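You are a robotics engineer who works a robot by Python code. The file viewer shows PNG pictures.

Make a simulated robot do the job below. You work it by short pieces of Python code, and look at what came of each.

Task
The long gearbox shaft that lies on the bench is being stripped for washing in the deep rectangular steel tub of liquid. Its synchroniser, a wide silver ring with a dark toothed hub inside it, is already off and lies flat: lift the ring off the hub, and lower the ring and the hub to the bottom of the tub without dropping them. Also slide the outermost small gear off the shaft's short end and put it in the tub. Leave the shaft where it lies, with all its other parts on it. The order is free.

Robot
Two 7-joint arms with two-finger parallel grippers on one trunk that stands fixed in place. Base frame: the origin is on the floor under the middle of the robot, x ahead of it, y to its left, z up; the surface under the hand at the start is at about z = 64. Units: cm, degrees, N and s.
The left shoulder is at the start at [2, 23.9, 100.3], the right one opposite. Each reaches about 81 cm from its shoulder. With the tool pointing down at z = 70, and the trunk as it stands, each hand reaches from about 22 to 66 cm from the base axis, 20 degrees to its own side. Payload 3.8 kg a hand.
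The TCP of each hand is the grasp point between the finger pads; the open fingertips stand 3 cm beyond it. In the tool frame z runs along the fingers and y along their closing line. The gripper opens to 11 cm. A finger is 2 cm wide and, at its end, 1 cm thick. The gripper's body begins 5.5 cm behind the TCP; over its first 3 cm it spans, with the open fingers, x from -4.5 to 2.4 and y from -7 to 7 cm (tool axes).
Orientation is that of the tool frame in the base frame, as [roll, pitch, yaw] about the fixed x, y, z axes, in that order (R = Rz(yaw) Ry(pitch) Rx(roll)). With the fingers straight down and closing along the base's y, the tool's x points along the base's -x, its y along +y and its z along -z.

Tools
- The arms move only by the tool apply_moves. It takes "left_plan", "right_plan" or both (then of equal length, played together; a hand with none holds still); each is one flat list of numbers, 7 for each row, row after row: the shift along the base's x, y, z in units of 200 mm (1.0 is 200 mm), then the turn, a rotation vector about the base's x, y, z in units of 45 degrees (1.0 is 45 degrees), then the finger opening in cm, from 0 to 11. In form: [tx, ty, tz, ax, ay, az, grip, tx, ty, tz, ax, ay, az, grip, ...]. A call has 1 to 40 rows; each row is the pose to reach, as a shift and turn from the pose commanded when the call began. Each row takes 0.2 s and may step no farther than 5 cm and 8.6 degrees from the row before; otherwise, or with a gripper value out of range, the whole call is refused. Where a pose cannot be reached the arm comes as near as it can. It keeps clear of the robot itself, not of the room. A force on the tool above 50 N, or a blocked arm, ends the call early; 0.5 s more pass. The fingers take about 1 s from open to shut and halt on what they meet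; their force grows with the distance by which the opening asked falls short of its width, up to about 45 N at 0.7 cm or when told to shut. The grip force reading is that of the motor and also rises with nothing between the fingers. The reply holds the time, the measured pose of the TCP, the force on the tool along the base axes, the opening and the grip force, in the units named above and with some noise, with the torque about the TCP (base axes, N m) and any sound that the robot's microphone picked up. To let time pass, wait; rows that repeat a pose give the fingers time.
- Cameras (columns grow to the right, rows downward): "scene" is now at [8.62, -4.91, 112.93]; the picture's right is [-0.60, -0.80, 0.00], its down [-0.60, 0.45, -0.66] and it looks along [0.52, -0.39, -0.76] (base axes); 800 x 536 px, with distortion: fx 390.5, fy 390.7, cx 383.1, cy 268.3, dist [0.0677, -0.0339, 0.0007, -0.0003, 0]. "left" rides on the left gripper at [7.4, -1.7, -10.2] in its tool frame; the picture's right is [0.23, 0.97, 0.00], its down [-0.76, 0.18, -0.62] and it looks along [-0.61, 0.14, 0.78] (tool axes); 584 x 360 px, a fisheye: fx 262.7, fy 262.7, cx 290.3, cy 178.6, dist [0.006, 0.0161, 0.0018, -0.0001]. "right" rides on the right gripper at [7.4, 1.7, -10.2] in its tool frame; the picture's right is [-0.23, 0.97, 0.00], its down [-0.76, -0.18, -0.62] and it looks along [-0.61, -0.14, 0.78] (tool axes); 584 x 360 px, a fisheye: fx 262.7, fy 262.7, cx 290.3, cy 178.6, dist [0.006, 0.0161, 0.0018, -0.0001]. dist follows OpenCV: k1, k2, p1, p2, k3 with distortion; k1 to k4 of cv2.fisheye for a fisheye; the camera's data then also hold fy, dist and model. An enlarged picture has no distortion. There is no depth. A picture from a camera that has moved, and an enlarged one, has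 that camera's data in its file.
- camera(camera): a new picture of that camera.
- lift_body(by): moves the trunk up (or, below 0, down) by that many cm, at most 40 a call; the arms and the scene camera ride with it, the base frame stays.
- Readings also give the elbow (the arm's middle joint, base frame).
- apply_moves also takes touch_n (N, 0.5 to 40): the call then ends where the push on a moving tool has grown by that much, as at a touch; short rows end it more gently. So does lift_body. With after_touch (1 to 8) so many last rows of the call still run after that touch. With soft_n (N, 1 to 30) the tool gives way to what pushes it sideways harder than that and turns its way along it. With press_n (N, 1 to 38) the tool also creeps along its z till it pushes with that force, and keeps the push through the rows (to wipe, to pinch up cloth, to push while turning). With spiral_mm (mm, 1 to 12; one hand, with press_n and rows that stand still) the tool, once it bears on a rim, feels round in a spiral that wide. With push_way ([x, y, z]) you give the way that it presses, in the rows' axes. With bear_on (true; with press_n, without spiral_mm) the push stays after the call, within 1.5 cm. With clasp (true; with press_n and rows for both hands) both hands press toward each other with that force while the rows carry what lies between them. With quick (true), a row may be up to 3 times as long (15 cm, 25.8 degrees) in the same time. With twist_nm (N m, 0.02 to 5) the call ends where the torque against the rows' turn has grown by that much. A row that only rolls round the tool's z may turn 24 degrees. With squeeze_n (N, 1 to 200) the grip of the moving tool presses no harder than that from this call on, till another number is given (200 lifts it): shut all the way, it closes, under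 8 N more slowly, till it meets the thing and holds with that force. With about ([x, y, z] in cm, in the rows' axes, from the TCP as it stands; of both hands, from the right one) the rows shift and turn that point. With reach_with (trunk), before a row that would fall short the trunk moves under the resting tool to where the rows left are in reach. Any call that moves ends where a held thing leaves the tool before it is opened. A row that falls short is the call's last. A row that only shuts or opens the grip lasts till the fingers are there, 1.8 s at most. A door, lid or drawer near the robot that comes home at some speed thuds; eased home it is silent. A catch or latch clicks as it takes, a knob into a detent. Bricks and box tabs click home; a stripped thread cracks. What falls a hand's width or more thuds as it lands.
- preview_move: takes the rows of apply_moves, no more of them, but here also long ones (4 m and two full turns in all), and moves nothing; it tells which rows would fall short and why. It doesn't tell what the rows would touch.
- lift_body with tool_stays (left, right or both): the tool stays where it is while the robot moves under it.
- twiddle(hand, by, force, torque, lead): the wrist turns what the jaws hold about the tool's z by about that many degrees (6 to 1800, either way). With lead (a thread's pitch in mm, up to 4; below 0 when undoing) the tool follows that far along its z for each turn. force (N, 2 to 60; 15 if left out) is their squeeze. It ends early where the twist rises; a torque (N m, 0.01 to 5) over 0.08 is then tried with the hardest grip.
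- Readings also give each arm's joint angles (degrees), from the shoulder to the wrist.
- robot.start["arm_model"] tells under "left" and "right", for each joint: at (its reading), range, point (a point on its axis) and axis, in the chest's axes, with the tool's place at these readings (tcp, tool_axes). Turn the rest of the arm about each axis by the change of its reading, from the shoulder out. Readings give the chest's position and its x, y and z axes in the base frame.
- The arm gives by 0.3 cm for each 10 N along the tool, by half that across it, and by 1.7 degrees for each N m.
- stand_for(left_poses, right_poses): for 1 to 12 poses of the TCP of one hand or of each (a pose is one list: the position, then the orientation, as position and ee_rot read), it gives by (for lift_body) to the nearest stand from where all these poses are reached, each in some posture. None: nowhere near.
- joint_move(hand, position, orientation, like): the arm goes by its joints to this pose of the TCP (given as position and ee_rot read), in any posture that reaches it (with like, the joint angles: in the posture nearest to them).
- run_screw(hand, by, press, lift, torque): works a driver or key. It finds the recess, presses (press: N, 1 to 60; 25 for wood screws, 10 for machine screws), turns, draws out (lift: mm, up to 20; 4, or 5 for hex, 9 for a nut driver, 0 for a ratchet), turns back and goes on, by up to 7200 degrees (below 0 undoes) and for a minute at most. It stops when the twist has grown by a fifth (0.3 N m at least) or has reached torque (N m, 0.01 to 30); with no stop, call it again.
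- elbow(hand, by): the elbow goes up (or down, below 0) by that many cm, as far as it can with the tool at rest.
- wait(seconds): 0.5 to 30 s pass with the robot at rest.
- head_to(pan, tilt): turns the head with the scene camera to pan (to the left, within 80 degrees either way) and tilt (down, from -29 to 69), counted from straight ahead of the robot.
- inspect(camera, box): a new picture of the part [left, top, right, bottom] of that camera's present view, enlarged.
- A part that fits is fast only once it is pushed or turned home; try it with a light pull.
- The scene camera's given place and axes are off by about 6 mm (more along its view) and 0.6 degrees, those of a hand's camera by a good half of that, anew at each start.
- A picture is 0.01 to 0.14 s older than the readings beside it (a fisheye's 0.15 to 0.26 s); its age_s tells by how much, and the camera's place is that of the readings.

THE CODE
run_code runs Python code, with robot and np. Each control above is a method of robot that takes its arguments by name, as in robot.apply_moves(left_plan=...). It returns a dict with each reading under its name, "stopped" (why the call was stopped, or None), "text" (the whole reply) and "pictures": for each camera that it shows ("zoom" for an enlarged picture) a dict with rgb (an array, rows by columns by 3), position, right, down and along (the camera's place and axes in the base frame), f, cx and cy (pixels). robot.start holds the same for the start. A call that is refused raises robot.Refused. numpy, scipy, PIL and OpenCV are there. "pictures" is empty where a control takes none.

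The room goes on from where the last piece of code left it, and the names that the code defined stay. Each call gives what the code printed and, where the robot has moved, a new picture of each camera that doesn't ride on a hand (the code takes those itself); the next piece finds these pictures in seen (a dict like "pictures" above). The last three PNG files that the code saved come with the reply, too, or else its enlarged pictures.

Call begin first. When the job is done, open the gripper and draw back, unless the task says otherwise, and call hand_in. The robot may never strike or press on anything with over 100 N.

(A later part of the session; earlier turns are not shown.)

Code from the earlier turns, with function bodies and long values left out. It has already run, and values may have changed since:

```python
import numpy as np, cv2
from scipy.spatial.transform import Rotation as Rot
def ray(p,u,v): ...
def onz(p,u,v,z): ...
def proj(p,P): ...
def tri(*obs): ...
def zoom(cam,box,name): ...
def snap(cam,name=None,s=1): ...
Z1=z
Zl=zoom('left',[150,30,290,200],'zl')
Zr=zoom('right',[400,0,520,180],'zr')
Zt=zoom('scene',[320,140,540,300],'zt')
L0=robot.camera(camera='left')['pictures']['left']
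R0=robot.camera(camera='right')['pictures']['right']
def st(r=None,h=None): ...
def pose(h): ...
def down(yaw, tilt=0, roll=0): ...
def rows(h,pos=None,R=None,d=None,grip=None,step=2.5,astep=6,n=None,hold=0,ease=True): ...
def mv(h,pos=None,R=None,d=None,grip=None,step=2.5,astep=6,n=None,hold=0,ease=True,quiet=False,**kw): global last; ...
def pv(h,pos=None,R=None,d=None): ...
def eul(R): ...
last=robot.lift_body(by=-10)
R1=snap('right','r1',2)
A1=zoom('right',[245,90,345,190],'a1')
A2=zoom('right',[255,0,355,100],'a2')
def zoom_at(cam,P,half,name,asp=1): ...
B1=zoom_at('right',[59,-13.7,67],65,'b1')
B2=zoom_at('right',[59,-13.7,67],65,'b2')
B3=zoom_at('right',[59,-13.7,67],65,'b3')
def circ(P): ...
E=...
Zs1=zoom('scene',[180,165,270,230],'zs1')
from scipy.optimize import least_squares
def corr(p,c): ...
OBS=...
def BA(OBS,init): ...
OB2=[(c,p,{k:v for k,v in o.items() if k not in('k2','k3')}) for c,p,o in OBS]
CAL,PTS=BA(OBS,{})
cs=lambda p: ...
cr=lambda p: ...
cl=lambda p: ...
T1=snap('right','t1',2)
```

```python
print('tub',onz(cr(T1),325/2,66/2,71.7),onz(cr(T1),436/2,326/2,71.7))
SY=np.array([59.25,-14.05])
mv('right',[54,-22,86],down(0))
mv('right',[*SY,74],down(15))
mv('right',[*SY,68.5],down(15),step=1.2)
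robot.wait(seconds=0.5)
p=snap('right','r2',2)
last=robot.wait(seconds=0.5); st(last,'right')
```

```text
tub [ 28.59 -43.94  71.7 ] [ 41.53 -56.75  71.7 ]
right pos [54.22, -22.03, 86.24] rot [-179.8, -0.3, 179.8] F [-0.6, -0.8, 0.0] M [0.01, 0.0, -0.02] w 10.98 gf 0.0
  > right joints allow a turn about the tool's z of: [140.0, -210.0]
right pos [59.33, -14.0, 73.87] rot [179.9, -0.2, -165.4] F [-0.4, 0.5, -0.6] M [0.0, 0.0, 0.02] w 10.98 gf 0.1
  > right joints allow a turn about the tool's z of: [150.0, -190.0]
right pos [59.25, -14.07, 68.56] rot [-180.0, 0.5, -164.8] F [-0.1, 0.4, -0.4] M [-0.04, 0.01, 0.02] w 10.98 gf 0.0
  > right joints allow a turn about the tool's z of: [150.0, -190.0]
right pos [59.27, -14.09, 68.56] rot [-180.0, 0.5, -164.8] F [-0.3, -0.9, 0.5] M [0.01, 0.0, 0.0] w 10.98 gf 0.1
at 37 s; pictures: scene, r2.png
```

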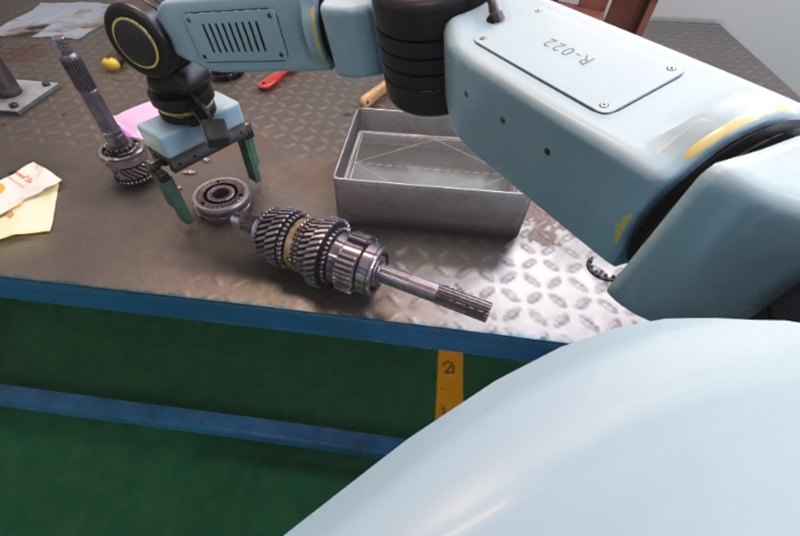

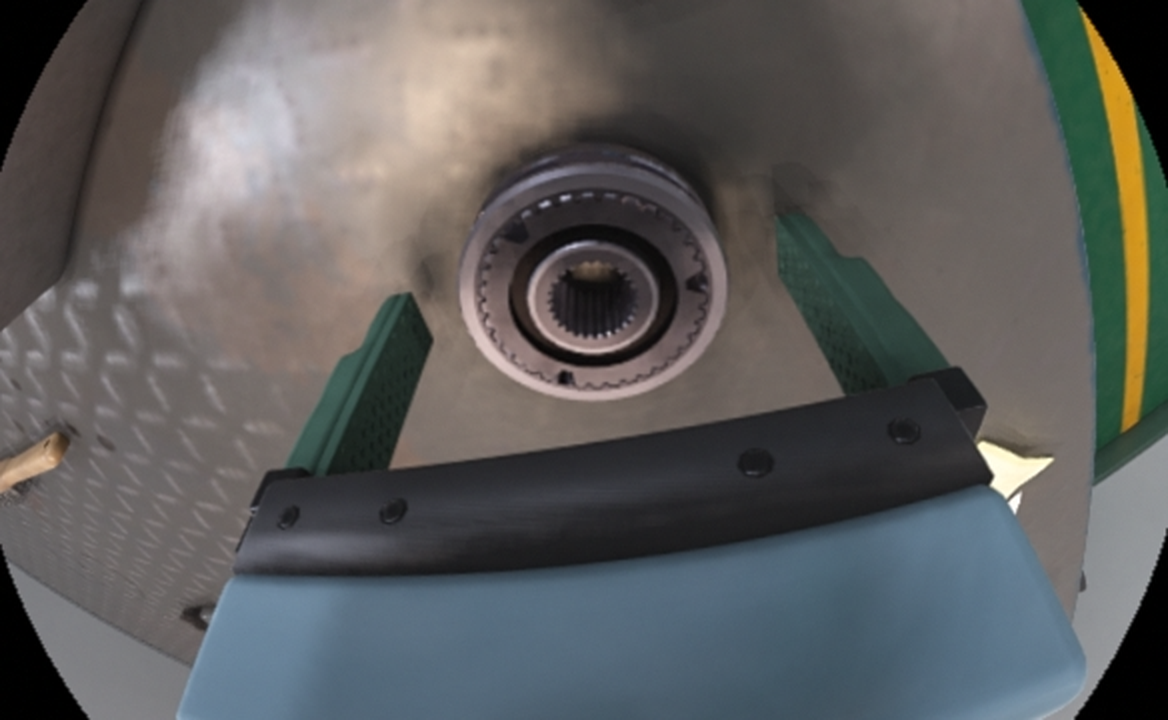

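```python
mv('right',[*SY,68.2],down(15),n=2,hold=2)
mv('right',d=[0,0,-2.0],n=12,ease=False,touch_n=3)
last=robot.wait(seconds=0.5); st(last,'right')
ztouch=last['right_position'][2]
mv('right',[*SY,ztouch+0.45],down(15),n=2,hold=2)
C1=zoom('right',[180,50,440,220],'c1')
def tp(h,loc):
    p,R=pose(h); return p+R.apply(loc)
for s in(1,-1):
    for x in (1,-1):
        P=tp('right',[x,s*5.5,3]); print(s,x,proj(cr(C1),P),proj(C1,P))
```

```text
right pos [59.11, -14.03, 68.27] rot [179.8, -0.1, -164.8] F [0.7, 0.4, -0.3] M [-0.02, -0.01, 0.0] w 10.98 gf 0.1
  > right joints allow a turn about the tool's z of: [150.0, -190.0]
right pos [59.13, -14.12, 67.02] rot [179.9, -0.1, -164.8] F [0.8, 0.0, 0.6] M [-0.03, -0.04, 0.04] w 10.98 gf 0.1
STOPPED stopped in row 10 (right hand): the force on the tool changed by as much as was asked; the commanded pose now lies on the row's line, as far along as the tool got
  > right joints allow a turn about the tool's z of: [150.0, -190.0]
  > stopped in row 10 (right hand): the force on the tool changed by as much as was asked; the commanded pose now lies on the row's line, as far along as the tool got
right pos [59.13, -14.12, 67.02] rot [179.8, -0.1, -164.8] F [0.2, -0.7, 0.1] M [-0.02, -0.02, -0.03] w 10.98 gf 0.1
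right pos [59.23, -14.02, 67.38] rot [-179.7, 0.2, -164.7] F [0.1, -1.4, 0.3] M [0.03, 0.03, -0.01] w 10.98 gf 0.0
  > right joints allow a turn about the tool's z of: [150.0, -190.0]
1 1 [[431.04 253.75]] [[418.78 248.76]]
1 -1 [[430.78 314.97]] [[419.38 310.54]]
-1 1 [[ 71.59 329.61]] [[ 58.35 326.57]]
-1 -1 [[ 97.18 379.31]] [[ 85.1  376.79]]
at 42 s; pictures: scene, c1.png
```

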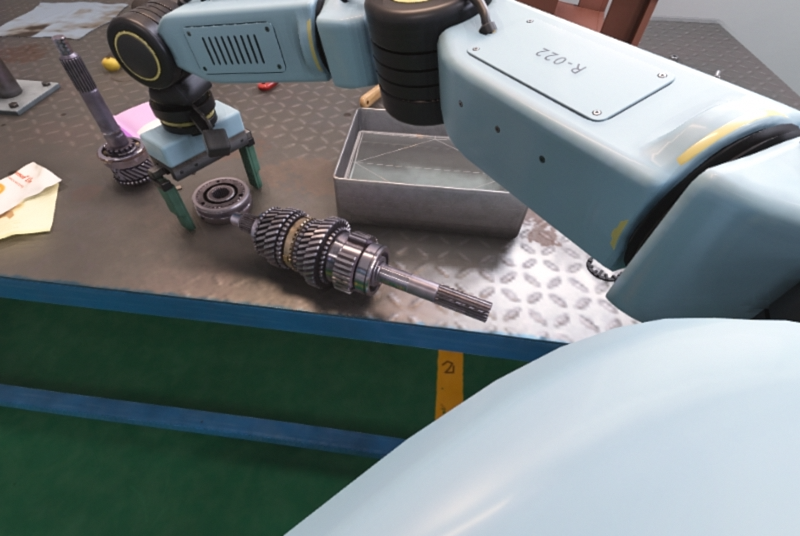

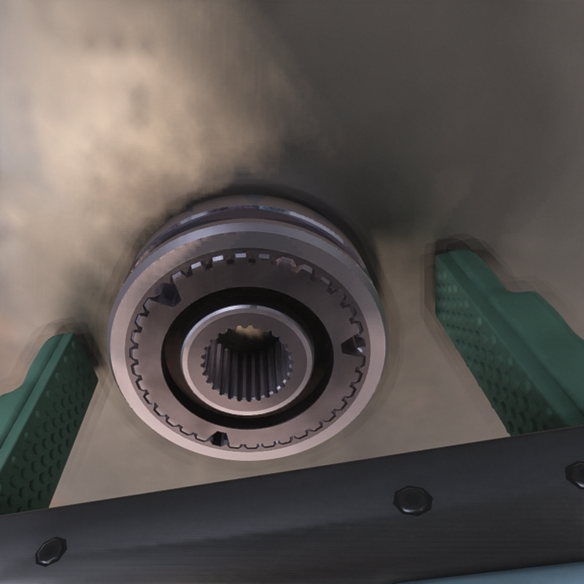

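```python
print(onz(cr(C1),247,360,66.55), pose('right')[0])
last=robot.wait(seconds=1); st(last,'right')
mv('right',grip=8.6,n=2,squeeze_n=25)
mv('right',grip=0,n=1,hold=4,squeeze_n=25)
mv('right',d=[0,0,1.2],n=8,hold=4,ease=False)
C2=zoom('right',[200,50,400,220],'c2')
C3=zoom('scene',[170,150,280,240],'c3')
```

```text
[ 59.17 -14.08  66.55] [ 59.23 -14.02  67.38]
right pos [59.23, -14.03, 67.39] rot [-179.7, 0.2, -164.7] F [-0.9, 0.1, 0.2] M [0.01, 0.01, 0.0] w 10.98 gf 0.0
right pos [59.23, -14.03, 67.39] rot [-179.7, 0.2, -164.7] F [0.6, 0.2, -0.1] M [0.01, -0.01, 0.0] w 8.57 gf 0.0
  > right joints allow a turn about the tool's z of: [150.0, -190.0]
right pos [59.27, -14.05, 67.39] rot [-179.6, 0.1, -164.9] F [0.4, -0.2, 0.0] M [0.06, -0.05, -0.03] w 7.99 gf 22.4
  > right joints allow a turn about the tool's z of: [150.0, -190.0]
right pos [59.39, -13.89, 68.54] rot [-179.7, 0.2, -165.0] F [0.6, 1.5, -3.0] M [0.01, -0.07, 0.02] w 7.99 gf 22.1
  > right joints allow a turn about the tool's z of: [150.0, -190.0]
at 48 s; pictures: scene, c2.png, c3.png
```

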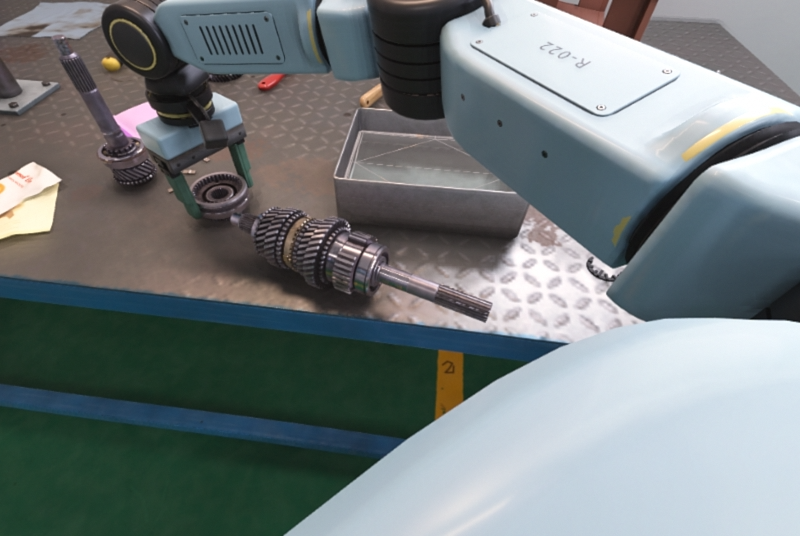

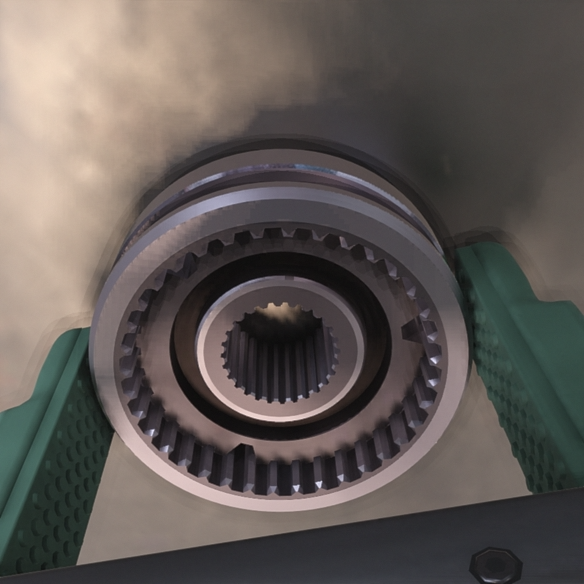

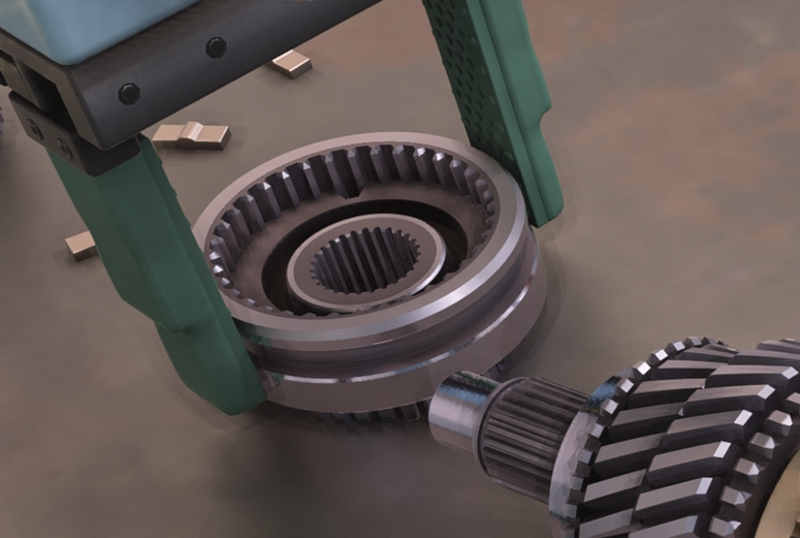

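```python
mv('right',d=[0,0,2.3],n=12,hold=1,ease=False)
C3=zoom('scene',[170,140,280,230],'c3')
mv('right',d=[0,0,9],step=1.5,hold=3)
C4=zoom('scene',[150,90,300,230],'c4')
```

```text
right pos [59.15, -13.97, 70.88] rot [-179.5, 0.0, -164.9] F [-0.9, 0.1, -1.9] M [0.02, 0.02, 0.0] w 8.0 gf 21.8
  > right joints allow a turn about the tool's z of: [150.0, -190.0]
right pos [59.14, -13.93, 79.99] rot [-179.5, 0.0, -164.9] F [-0.5, -0.9, -2.5] M [0.04, -0.02, -0.01] w 8.0 gf 22.2
  > right joints allow a turn about the tool's z of: [150.0, -190.0]
at 53 s; pictures: scene, c3.png, c4.png
```

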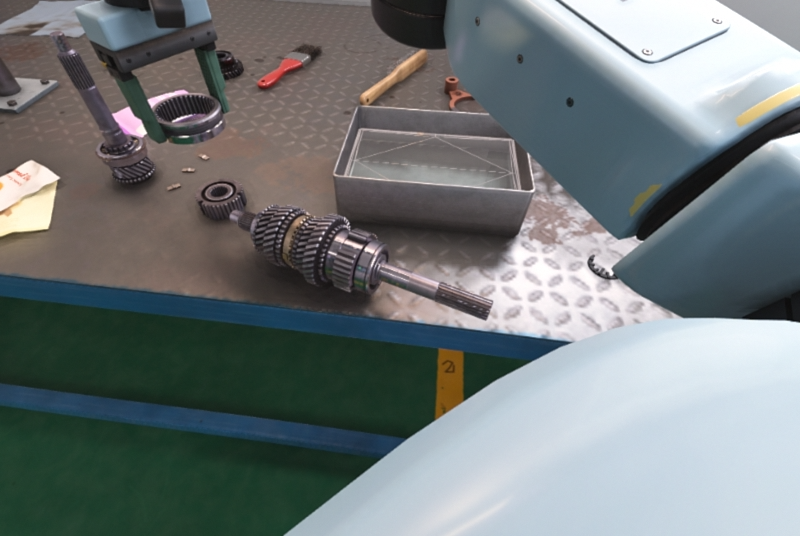

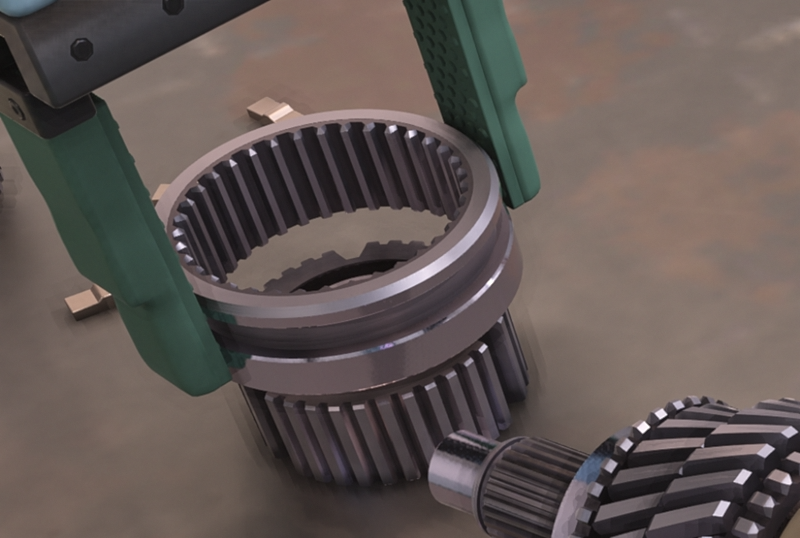

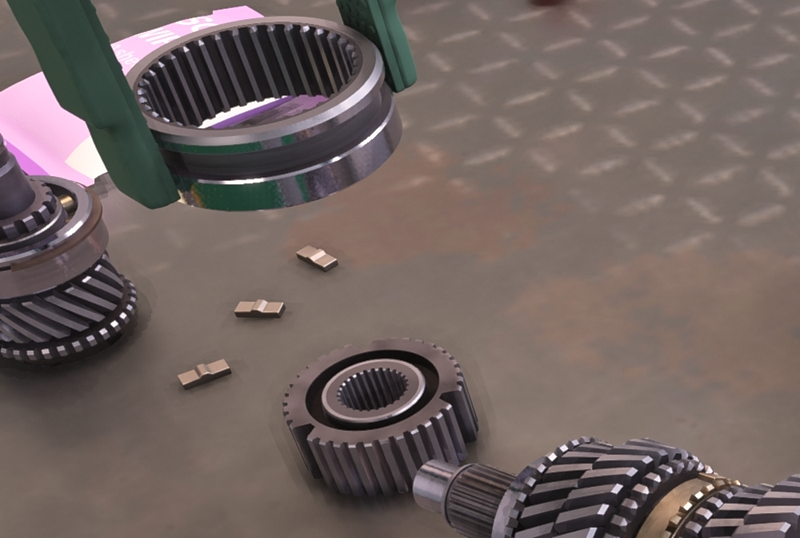

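```python
TC=np.array([43.93,-41.35]);U=np.array([np.cos(np.radians(45.4)),np.sin(np.radians(45.4))]);V=np.array([U[1],-U[0]])
def tub(u,v,z): return [*(TC+u*U+v*V),z]
pv('right',tub(-7,0,80),down(45))
mv('right',tub(-7,0,80),down(45),step=2,hold=2)
print(last['right_joint angles'],last['right_elbow'])
pv('right',tub(-7,0,67.5),down(45))
p=snap('right','r3',2)
```

```text
every row is in reach
right pos [39.0, -46.36, 80.07] rot [179.9, 0.0, -135.2] F [0.0, -0.3, -2.6] M [-0.01, 0.0, 0.02] w 8.0 gf 22.3
  > right joints allow a turn about the tool's z of: [190.0, -150.0]
[107.3, 78.6, -95.7, 100.8, 95.6, -100.4, -22.3] [11.11, -54.44, 93.39]
every row is in reach
at 60 s; pictures: scene, r3.png
```

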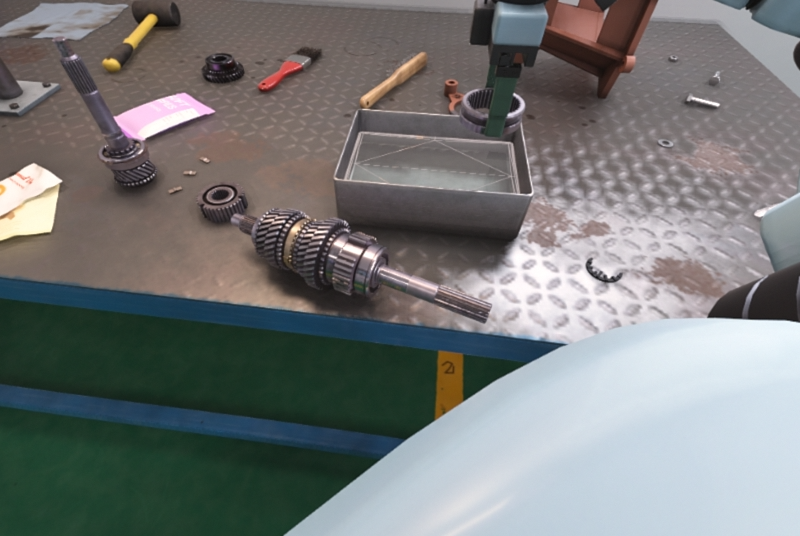

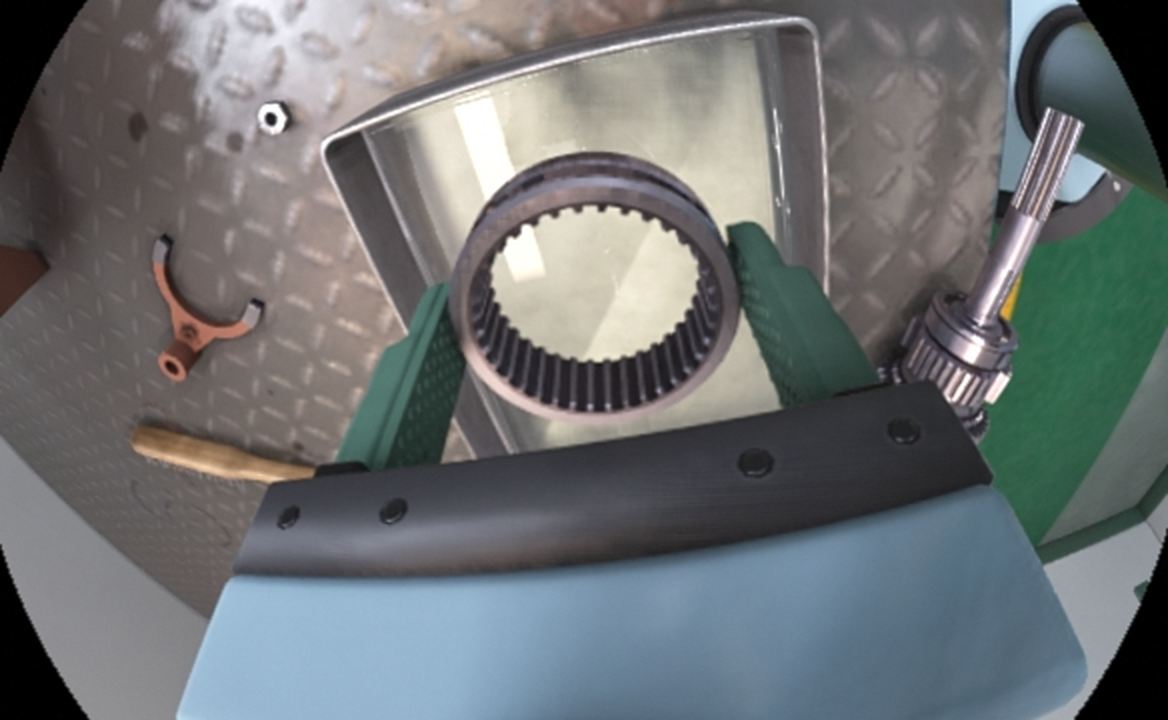

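```python
def uv(P): d=np.array(P[:2])-TC; return np.array([d@U,d@V]).round(2)
for (a,b) in [(322,148),(500,73),(650,33),(812,20),(825,200),(370,260)]: print(uv(onz(cr(p),a/2,b/2,71.7)))
mv('right',tub(-7,0,74.5),down(45),step=1.5,touch_n=4)
mv('right',tub(-7,0,69),down(45),step=0.6,ease=False,touch_n=4)
last=robot.wait(seconds=0.6); st(last,'right')
if last['right_position'][2]<69.3:
    mv('right',d=[0,0,-2.0],n=16,ease=False,touch_n=3)
    last=robot.wait(seconds=1); st(last,'right')
p=snap('right','r3',2)
```

```text
[-12.51   9.1 ]
[-12.94   1.72]
[-13.1   -3.46]
[-12.81  -9.14]
[-5.82 -9.19]
[-7.43  9.24]
right pos [39.28, -46.32, 74.31] rot [179.9, 0.0, -135.2] F [0.2, 0.3, -2.8] M [0.02, -0.01, 0.01] w 8.0 gf 22.6
  > right joints allow a turn about the tool's z of: [190.0, -150.0]
right pos [38.94, -46.26, 68.99] rot [179.8, 0.0, -134.8] F [-0.9, 0.5, -1.8] M [0.01, -0.01, -0.01] w 7.97 gf 22.1
  > right joints allow a turn about the tool's z of: [190.0, -150.0]
right pos [38.94, -46.26, 69.02] rot [179.8, 0.0, -134.8] F [0.8, -0.7, -2.7] M [-0.01, 0.01, 0.0] w 7.97 gf 22.3
right pos [38.93, -46.38, 67.95] rot [179.8, 0.0, -134.8] F [0.7, -0.4, -2.8] M [-0.01, -0.03, -0.01] w 7.97 gf 22.5
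STOPPED stopped in row 12 (right hand): the force on the tool changed by as much as was asked; the commanded pose now lies on the row's line, as far along as the tool got
  > right joints allow a turn about the tool's z of: [190.0, -150.0]
  > stopped in row 12 (right hand): the force on the tool changed by as much as was asked; the commanded pose now lies on the row's line, as far along as the tool got
right pos [38.95, -46.38, 67.95] rot [179.8, 0.0, -134.8] F [-0.1, -0.8, -2.1] M [-0.03, -0.02, 0.01] w 7.97 gf 22.5
at 69 s; pictures: scene, r3.png
```

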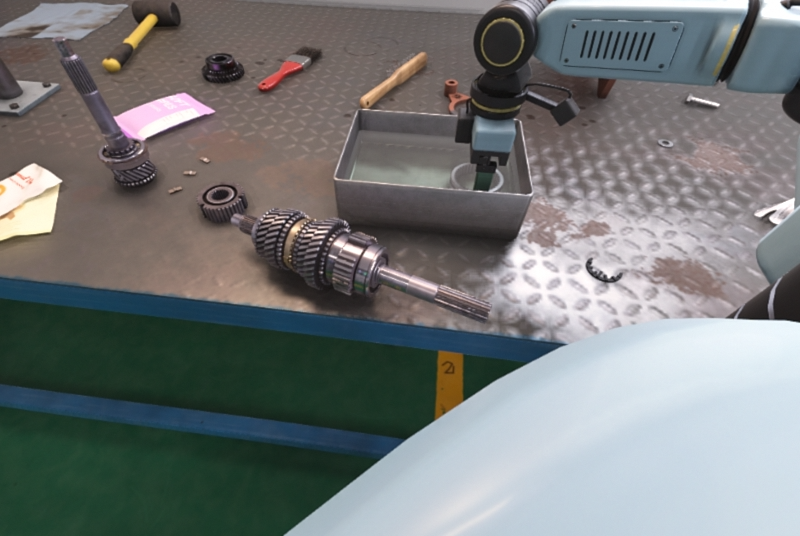

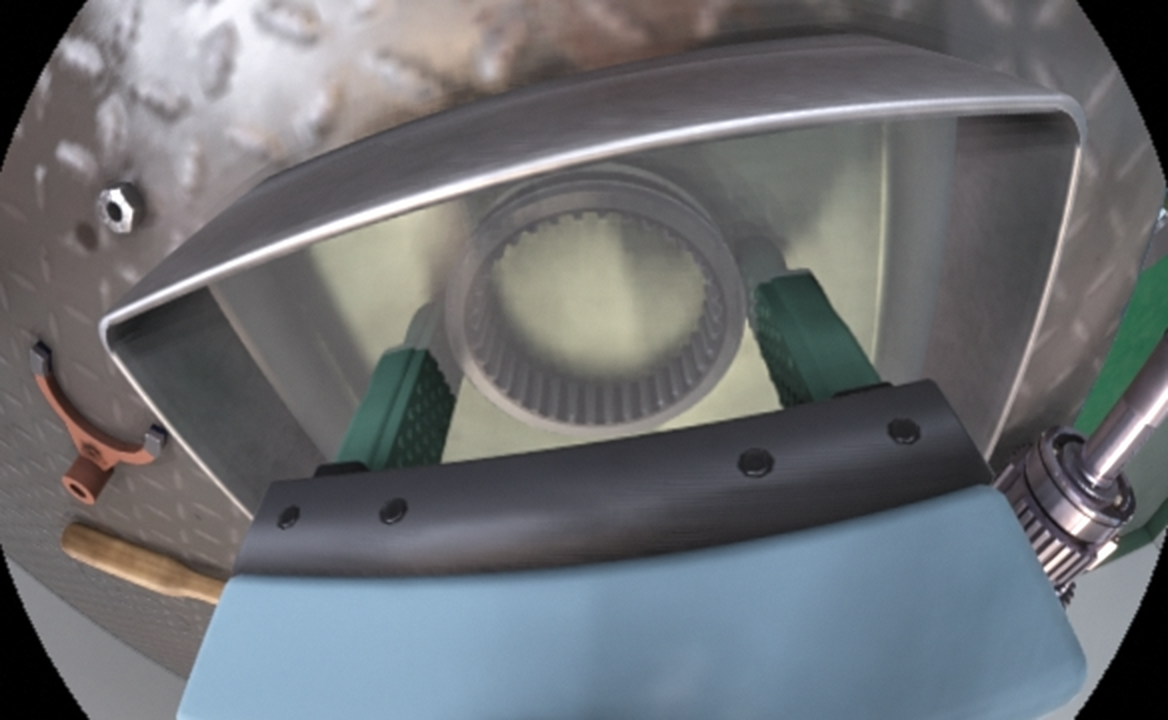

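```python
def seat(h,maxd=0.5,target=-0.3):
    global last
    d=0
    while d<maxd:
        mv(h,d=[0,0,-0.1],n=1,hold=4,quiet=True); d+=0.1
        print(last[h+'_position'],last[h+'_ft_force'])
        if last[h+'_ft_force'][2]>target: return True
    return False
ok=seat('right'); print(ok)
```

```text
[38.82, -46.47, 67.93] [0.9, 0.1, 0.6]
True
at 71 s; pictures: scene
```

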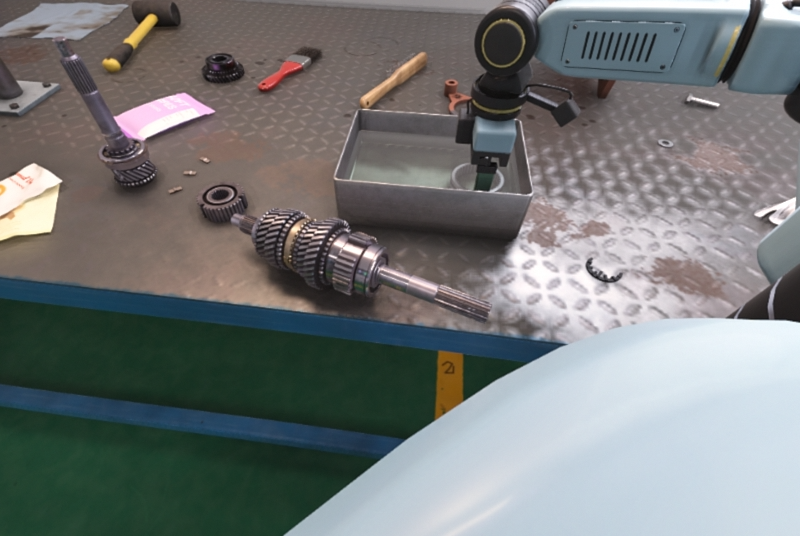

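```python
mv('right',grip=9.4,n=1,hold=2)
mv('right',d=[0,0,11],step=1.2)
last=robot.wait(seconds=2); st(last,'right')
p=snap('right','r3',2)
mv('right',[*SY,78],down(15),step=2.5,hold=2)
H1=zoom_at('right',[*SY,66.5],60,'h1')
```

```text
right pos [38.75, -46.47, 67.76] rot [-179.9, 0.0, -134.8] F [0.8, -0.4, 0.3] M [-0.01, -0.01, 0.02] w 9.4 gf 0.1
  > right joints allow a turn about the tool's z of: [190.0, -150.0]
right pos [38.87, -46.25, 78.56] rot [-179.9, 0.0, -134.8] F [-0.5, 0.3, -0.6] M [0.04, -0.02, -0.03] w 9.4 gf 0.0
  > right joints allow a turn about the tool's z of: [190.0, -150.0]
right pos [38.86, -46.25, 78.56] rot [-179.9, 0.0, -134.8] F [0.1, -0.4, 0.5] M [-0.02, -0.01, -0.01] w 9.4 gf 0.0
right pos [59.3, -14.13, 78.22] rot [-180.0, 0.0, -164.7] F [-0.1, 0.4, 0.1] M [0.01, -0.02, 0.0] w 9.4 gf 0.1
  > right joints allow a turn about the tool's z of: [150.0, -190.0]
at 82 s; pictures: scene, r3.png, h1.png
```

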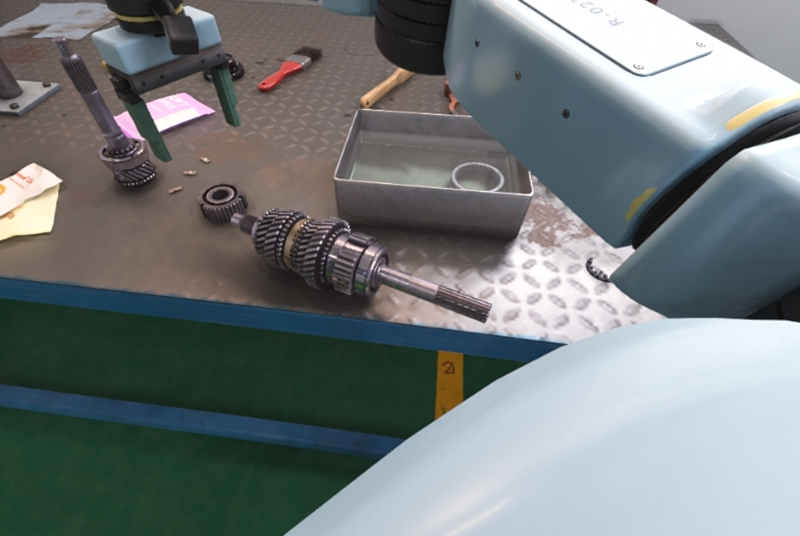

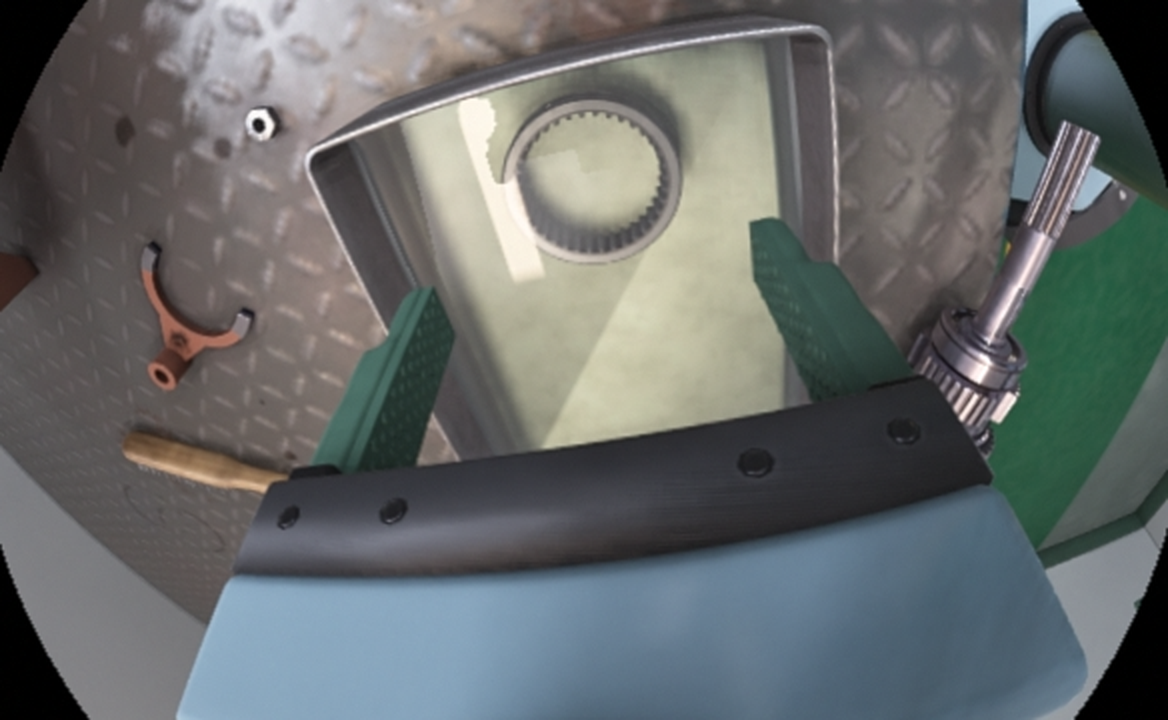

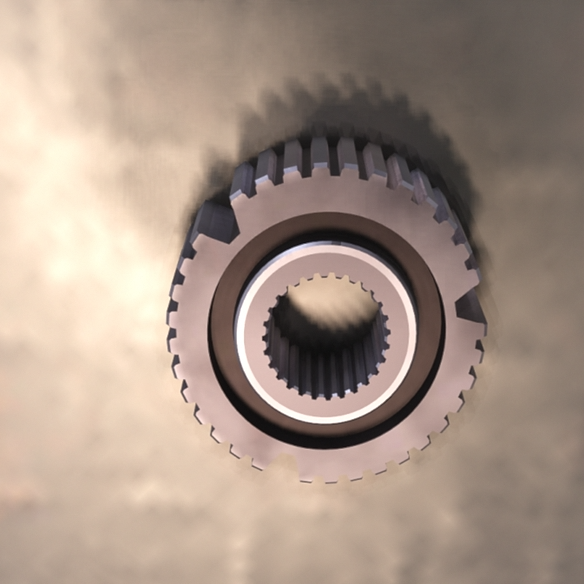

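```python
HB=onz(cr(H1),326,335,66.55); print(HB)
mv('right',[HB[0],HB[1],72],down(43),grip=8.6)
mv('right',[HB[0],HB[1],67.45],down(43),step=1,touch_n=4)
mv('right',[HB[0],HB[1],67.45],down(43),n=1,hold=2)
mv('right',grip=7.2,n=2,squeeze_n=25)
mv('right',grip=0,n=1,hold=4,squeeze_n=25)
mv('right',d=[0,0,1.5],n=6,hold=4,ease=False)
p=snap('right','r3',2)
```

```text
[ 59.32 -13.85  66.55]
right pos [59.34, -13.92, 71.91] rot [179.9, -0.2, -137.1] F [0.6, -0.8, -0.1] M [0.02, 0.02, 0.0] w 8.6 gf 0.2
  > right joints allow a turn about the tool's z of: [180.0, -160.0]
right pos [59.28, -13.82, 67.51] rot [179.8, -0.1, -137.2] F [0.2, 0.2, -0.2] M [0.03, 0.0, 0.0] w 8.6 gf 0.1
  > right joints allow a turn about the tool's z of: [180.0, -160.0]
right pos [59.33, -13.86, 67.5] rot [-179.9, 0.3, -136.8] F [-0.8, -0.1, -1.1] M [0.01, 0.02, -0.01] w 8.6 gf 0.1
  > right joints allow a turn about the tool's z of: [180.0, -160.0]
right pos [59.31, -13.88, 67.35] rot [-179.9, 0.3, -136.8] F [-0.1, 0.2, 0.0] M [0.0, 0.01, 0.01] w 7.16 gf 0.0
  > right joints allow a turn about the tool's z of: [180.0, -160.0]
right pos [59.32, -13.88, 67.35] rot [-179.9, 0.2, -136.9] F [0.2, 0.1, 0.6] M [0.07, 0.07, 0.02] w 6.57 gf 22.8
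  > right joints allow a turn about the tool's z of: [180.0, -160.0]
right pos [59.29, -13.79, 68.93] rot [-179.9, 0.2, -136.9] F [-0.3, -1.3, -4.5] M [-0.03, -0.01, 0.02] w 6.57 gf 22.1
  > right joints allow a turn about the tool's z of: [180.0, -160.0]
at 92 s; pictures: scene, r3.png
```

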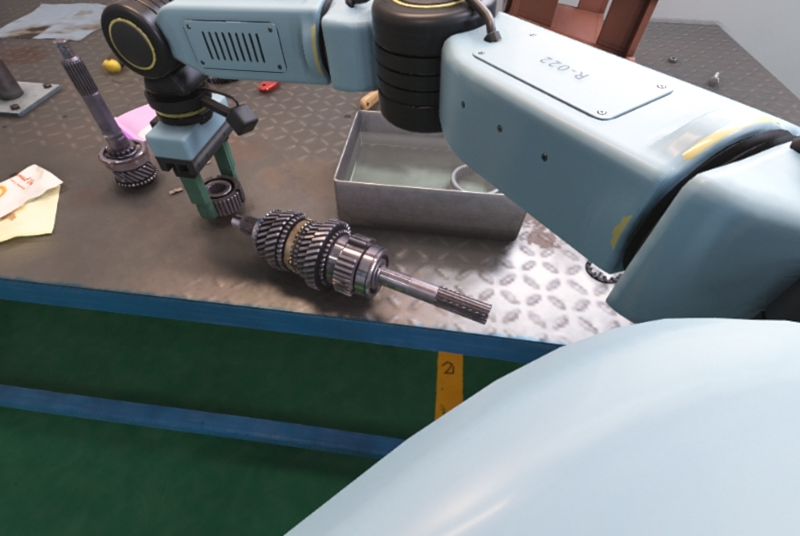

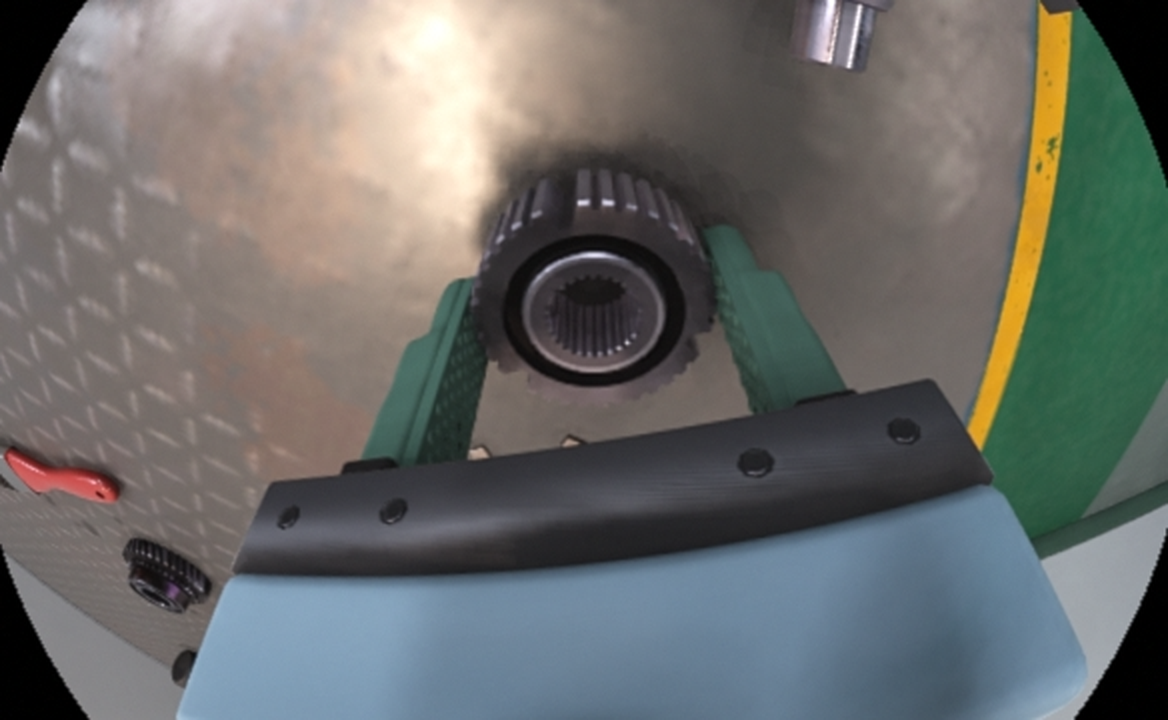

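```python
mv('right',d=[0,0,10],step=2)
mv('right',tub(1.0,2.0,79),down(45),step=2,hold=1)
mv('right',tub(1.0,2.0,73),down(45),step=1.2,touch_n=4)
p=snap('right','r3',2)
mv('right',tub(1.0,2.0,68.7),down(45),step=0.5,ease=False,touch_n=4)
last=robot.wait(seconds=0.6); st(last,'right')
if last['right_position'][2]<69.1:
    mv('right',d=[0,0,-1.4],n=14,ease=False,touch_n=3)
    last=robot.wait(seconds=1); st(last,'right')
p=snap('right','r4',2)
```

```text
right pos [59.2, -13.75, 78.93] rot [-179.9, 0.2, -136.9] F [-0.2, -0.6, -4.3] M [0.0, 0.0, 0.03] w 6.57 gf 22.3
  > right joints allow a turn about the tool's z of: [180.0, -160.0]
right pos [46.11, -42.19, 79.07] rot [-179.8, -0.2, -135.3] F [0.3, 0.5, -5.2] M [-0.01, 0.01, 0.01] w 6.57 gf 22.6
  > right joints allow a turn about the tool's z of: [190.0, -150.0]
right pos [46.04, -41.86, 72.94] rot [-179.9, 0.3, -134.8] F [-0.5, -0.2, -5.4] M [0.06, -0.02, 0.01] w 6.57 gf 22.4
  > right joints allow a turn about the tool's z of: [190.0, -150.0]
right pos [46.11, -42.08, 68.65] rot [179.6, -0.2, -134.9] F [-0.1, 0.9, -3.7] M [-0.03, -0.01, 0.04] w 6.57 gf 22.6
  > right joints allow a turn about the tool's z of: [190.0, -150.0]
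right pos [46.21, -42.11, 68.67] rot [179.5, -0.3, -134.9] F [0.2, -0.2, -4.2] M [-0.01, 0.01, -0.01] w 6.57 gf 22.5
right pos [46.23, -42.12, 67.85] rot [179.7, -0.2, -134.9] F [0.5, -0.9, -2.5] M [-0.03, -0.02, -0.02] w 6.57 gf 22.4
STOPPED stopped in row 12 (right hand): the force on the tool changed by as much as was asked; the commanded pose now lies on the row's line, as far along as the tool got
  > right joints allow a turn about the tool's z of: [190.0, -150.0]
  > stopped in row 12 (right hand): the force on the tool changed by as much as was asked; the commanded pose now lies on the row's line, as far along as the tool got
right pos [46.23, -42.12, 67.85] rot [179.7, -0.2, -134.9] F [-0.1, 0.6, -2.6] M [-0.03, -0.04, -0.02] w 6.57 gf 22.7
at 109 s; pictures: scene, r3.png, r4.png
```

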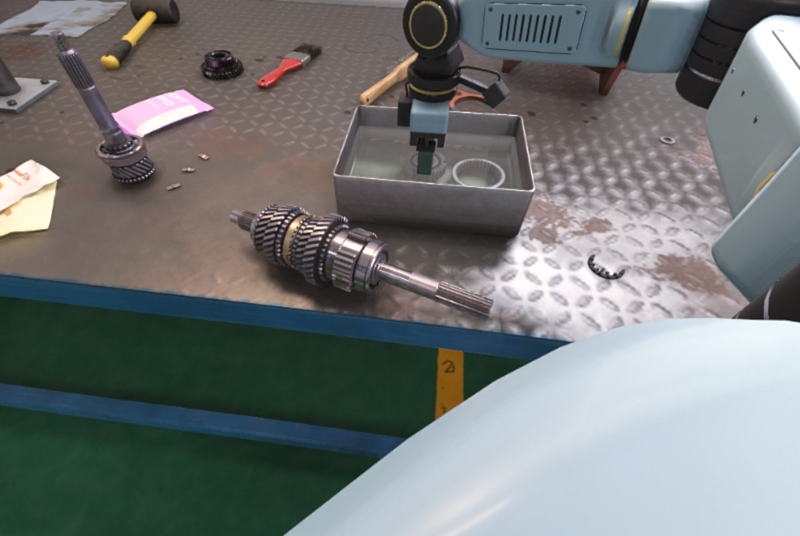

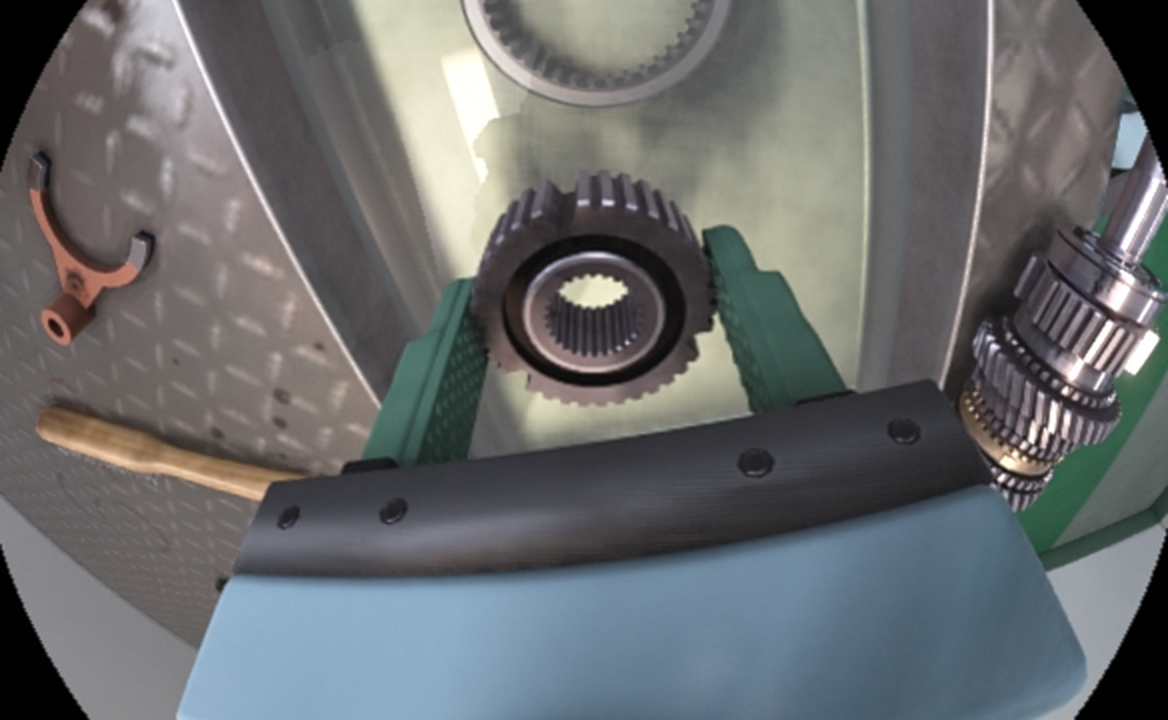

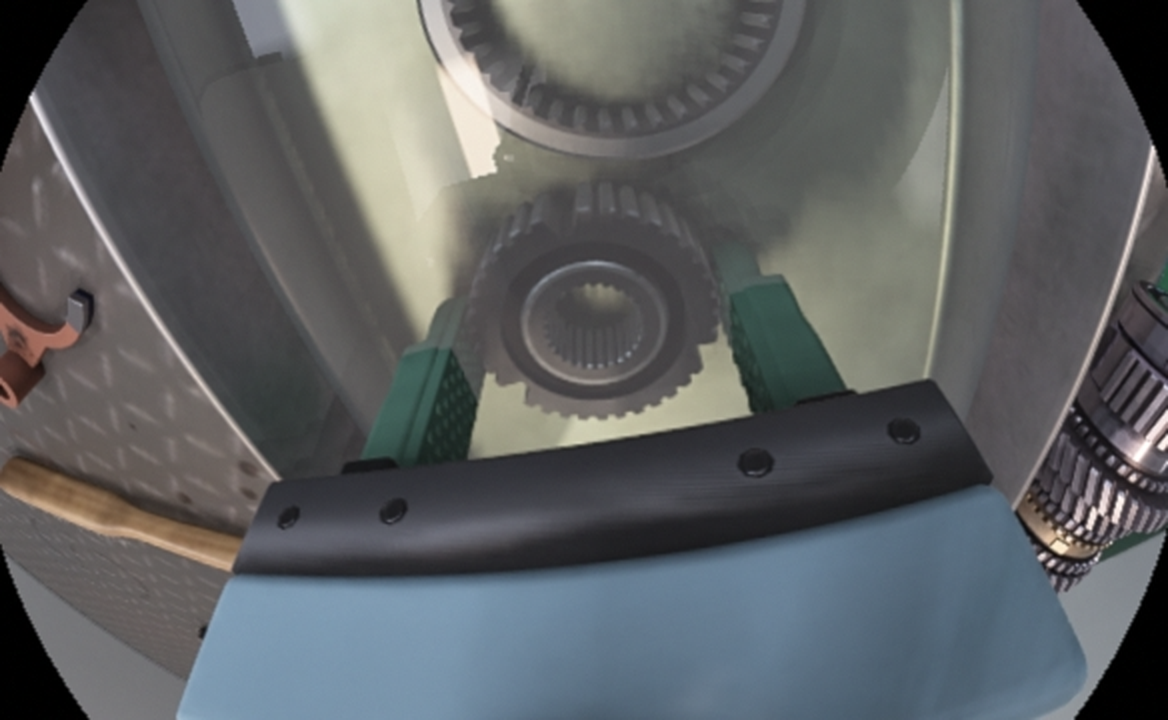

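```python
ok=seat('right',target=-0.8); print(ok)
if ok:
    mv('right',grip=7.8,n=1,hold=2)
    mv('right',d=[0,0,12],step=1.2)
    last=robot.wait(seconds=2)
    mv('right',[52,-13.5,80],down(28),grip=9,hold=2)
    GP=[46.5,-15.2,68.2]
    mv('right',[50,-13.5,81],down(28,-12),hold=2)
    D1=zoom_at('right',GP,70,'d1')
    mv('right',[48,-13,81],down(118),hold=2)
    D2=zoom_at('right',GP,70,'d2')
    mv('right',[50,-13.5,81],down(28))
    mv('right',[47,-17,81],down(-62),hold=2)
    D3=zoom_at('right',GP,70,'d3')
```

```text
[46.23, -42.11, 67.85] [-0.1, -0.4, -0.3]
True
right pos [46.23, -42.19, 67.7] rot [179.8, -0.1, -134.9] F [-0.4, 0.2, 0.8] M [-0.03, 0.02, 0.0] w 7.77 gf 0.0
  > right joints allow a turn about the tool's z of: [190.0, -150.0]
right pos [46.2, -42.08, 79.64] rot [179.8, -0.1, -134.8] F [0.1, 0.4, -0.6] M [0.02, 0.01, 0.01] w 7.77 gf 0.1
  > right joints allow a turn about the tool's z of: [190.0, -150.0]
right pos [52.14, -13.61, 79.88] rot [179.8, -0.2, -151.9] F [0.1, 0.1, -1.1] M [-0.03, 0.0, 0.0] w 8.96 gf 0.1
  > right joints allow a turn about the tool's z of: [150.0, -190.0]
right pos [49.89, -13.38, 80.99] rot [-179.8, -11.7, -152.0] F [0.9, -0.2, -0.5] M [-0.02, 0.01, 0.01] w 8.96 gf 0.0
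  > right joints allow a turn about the tool's z of: [150.0, -190.0]
right pos [47.98, -13.13, 81.17] rot [179.8, -0.3, -62.2] F [0.5, 0.7, 0.0] M [0.01, 0.02, -0.01] w 8.96 gf 0.1
  > right joints allow a turn about the tool's z of: [230.0, -110.0]
right pos [49.9, -13.58, 81.07] rot [-180.0, 0.0, -151.8] F [-0.3, 0.7, -0.4] M [0.03, 0.02, 0.01] w 8.96 gf 0.0
  > right joints allow a turn about the tool's z of: [140.0, -200.0]
right pos [47.04, -16.94, 80.94] rot [180.0, 0.4, 117.9] F [0.1, -0.3, -0.3] M [-0.01, 0.01, 0.01] w 8.96 gf 0.0
  > right joints allow a turn about the tool's z of: [50.0, -290.0]
at 138 s; pictures: scene, d1.png, d2.png, d3.png
```

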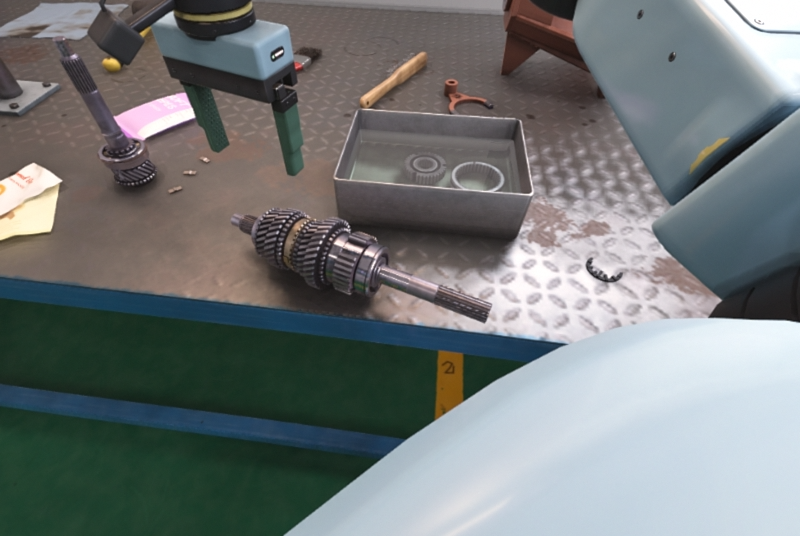

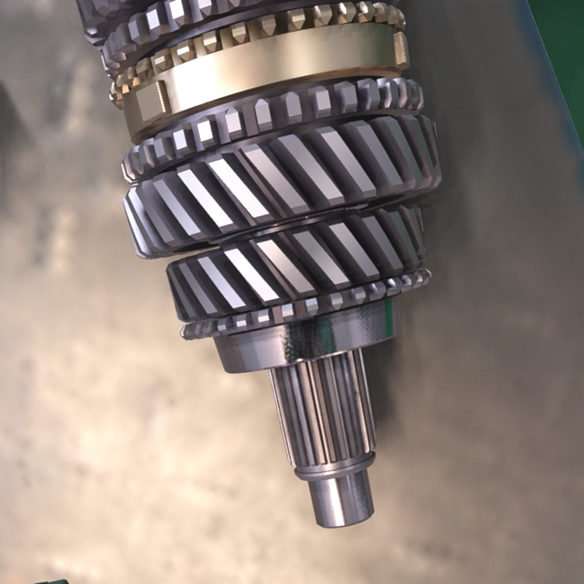

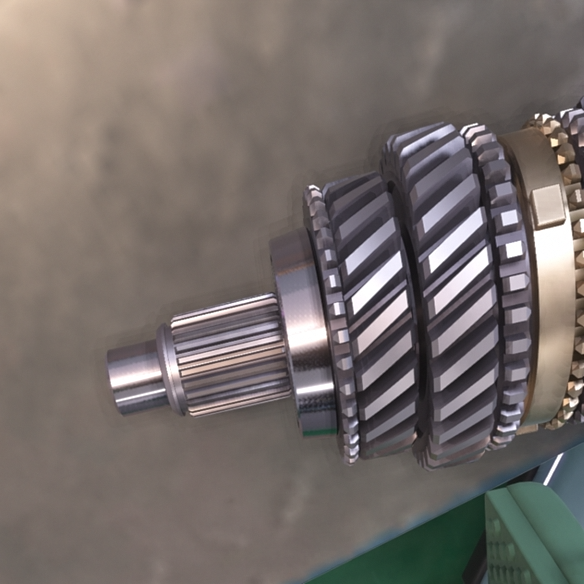

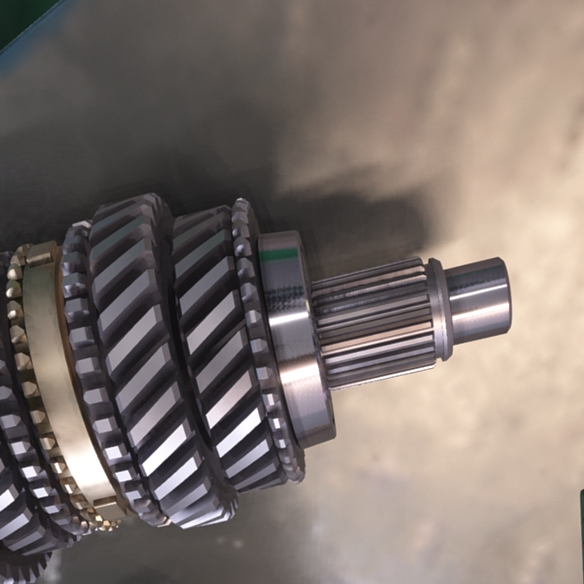

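```python
print('tip',tri((cr(D2),113,382),(cr(D3),505,295),(cr(D1),346,520),(cr(A2),341,530)))
LE=[21.3,-28.8,68]
D4=zoom_at('scene',[32,-23,68],100,'d4',1.5)
mv('right',[40,-20,83],down(-62))
mv('right',[30,-25,82],down(-62),hold=2)
D5=zoom_at('right',[25,-27,68],70,'d5')
D6=zoom_at('scene',[23,-28,68],45,'d6',1.5)
```

```text
tip (array([ 50.73, -13.1 ,  68.62]), [0.05, 0.14, 0.03, 0.14])
right pos [39.83, -19.95, 82.92] rot [-179.8, -0.1, 118.0] F [-0.3, 1.0, 0.3] M [0.01, 0.01, 0.0] w 8.96 gf 0.1
  > right joints allow a turn about the tool's z of: [50.0, -300.0]
right pos [30.1, -25.03, 82.17] rot [179.8, -0.1, 117.8] F [1.3, -0.5, -0.7] M [0.01, 0.02, 0.01] w 8.96 gf 0.1
  > right joints allow a turn about the tool's z of: [40.0, -310.0]
at 141 s; pictures: scene, d4.png, d5.png, d6.png
```

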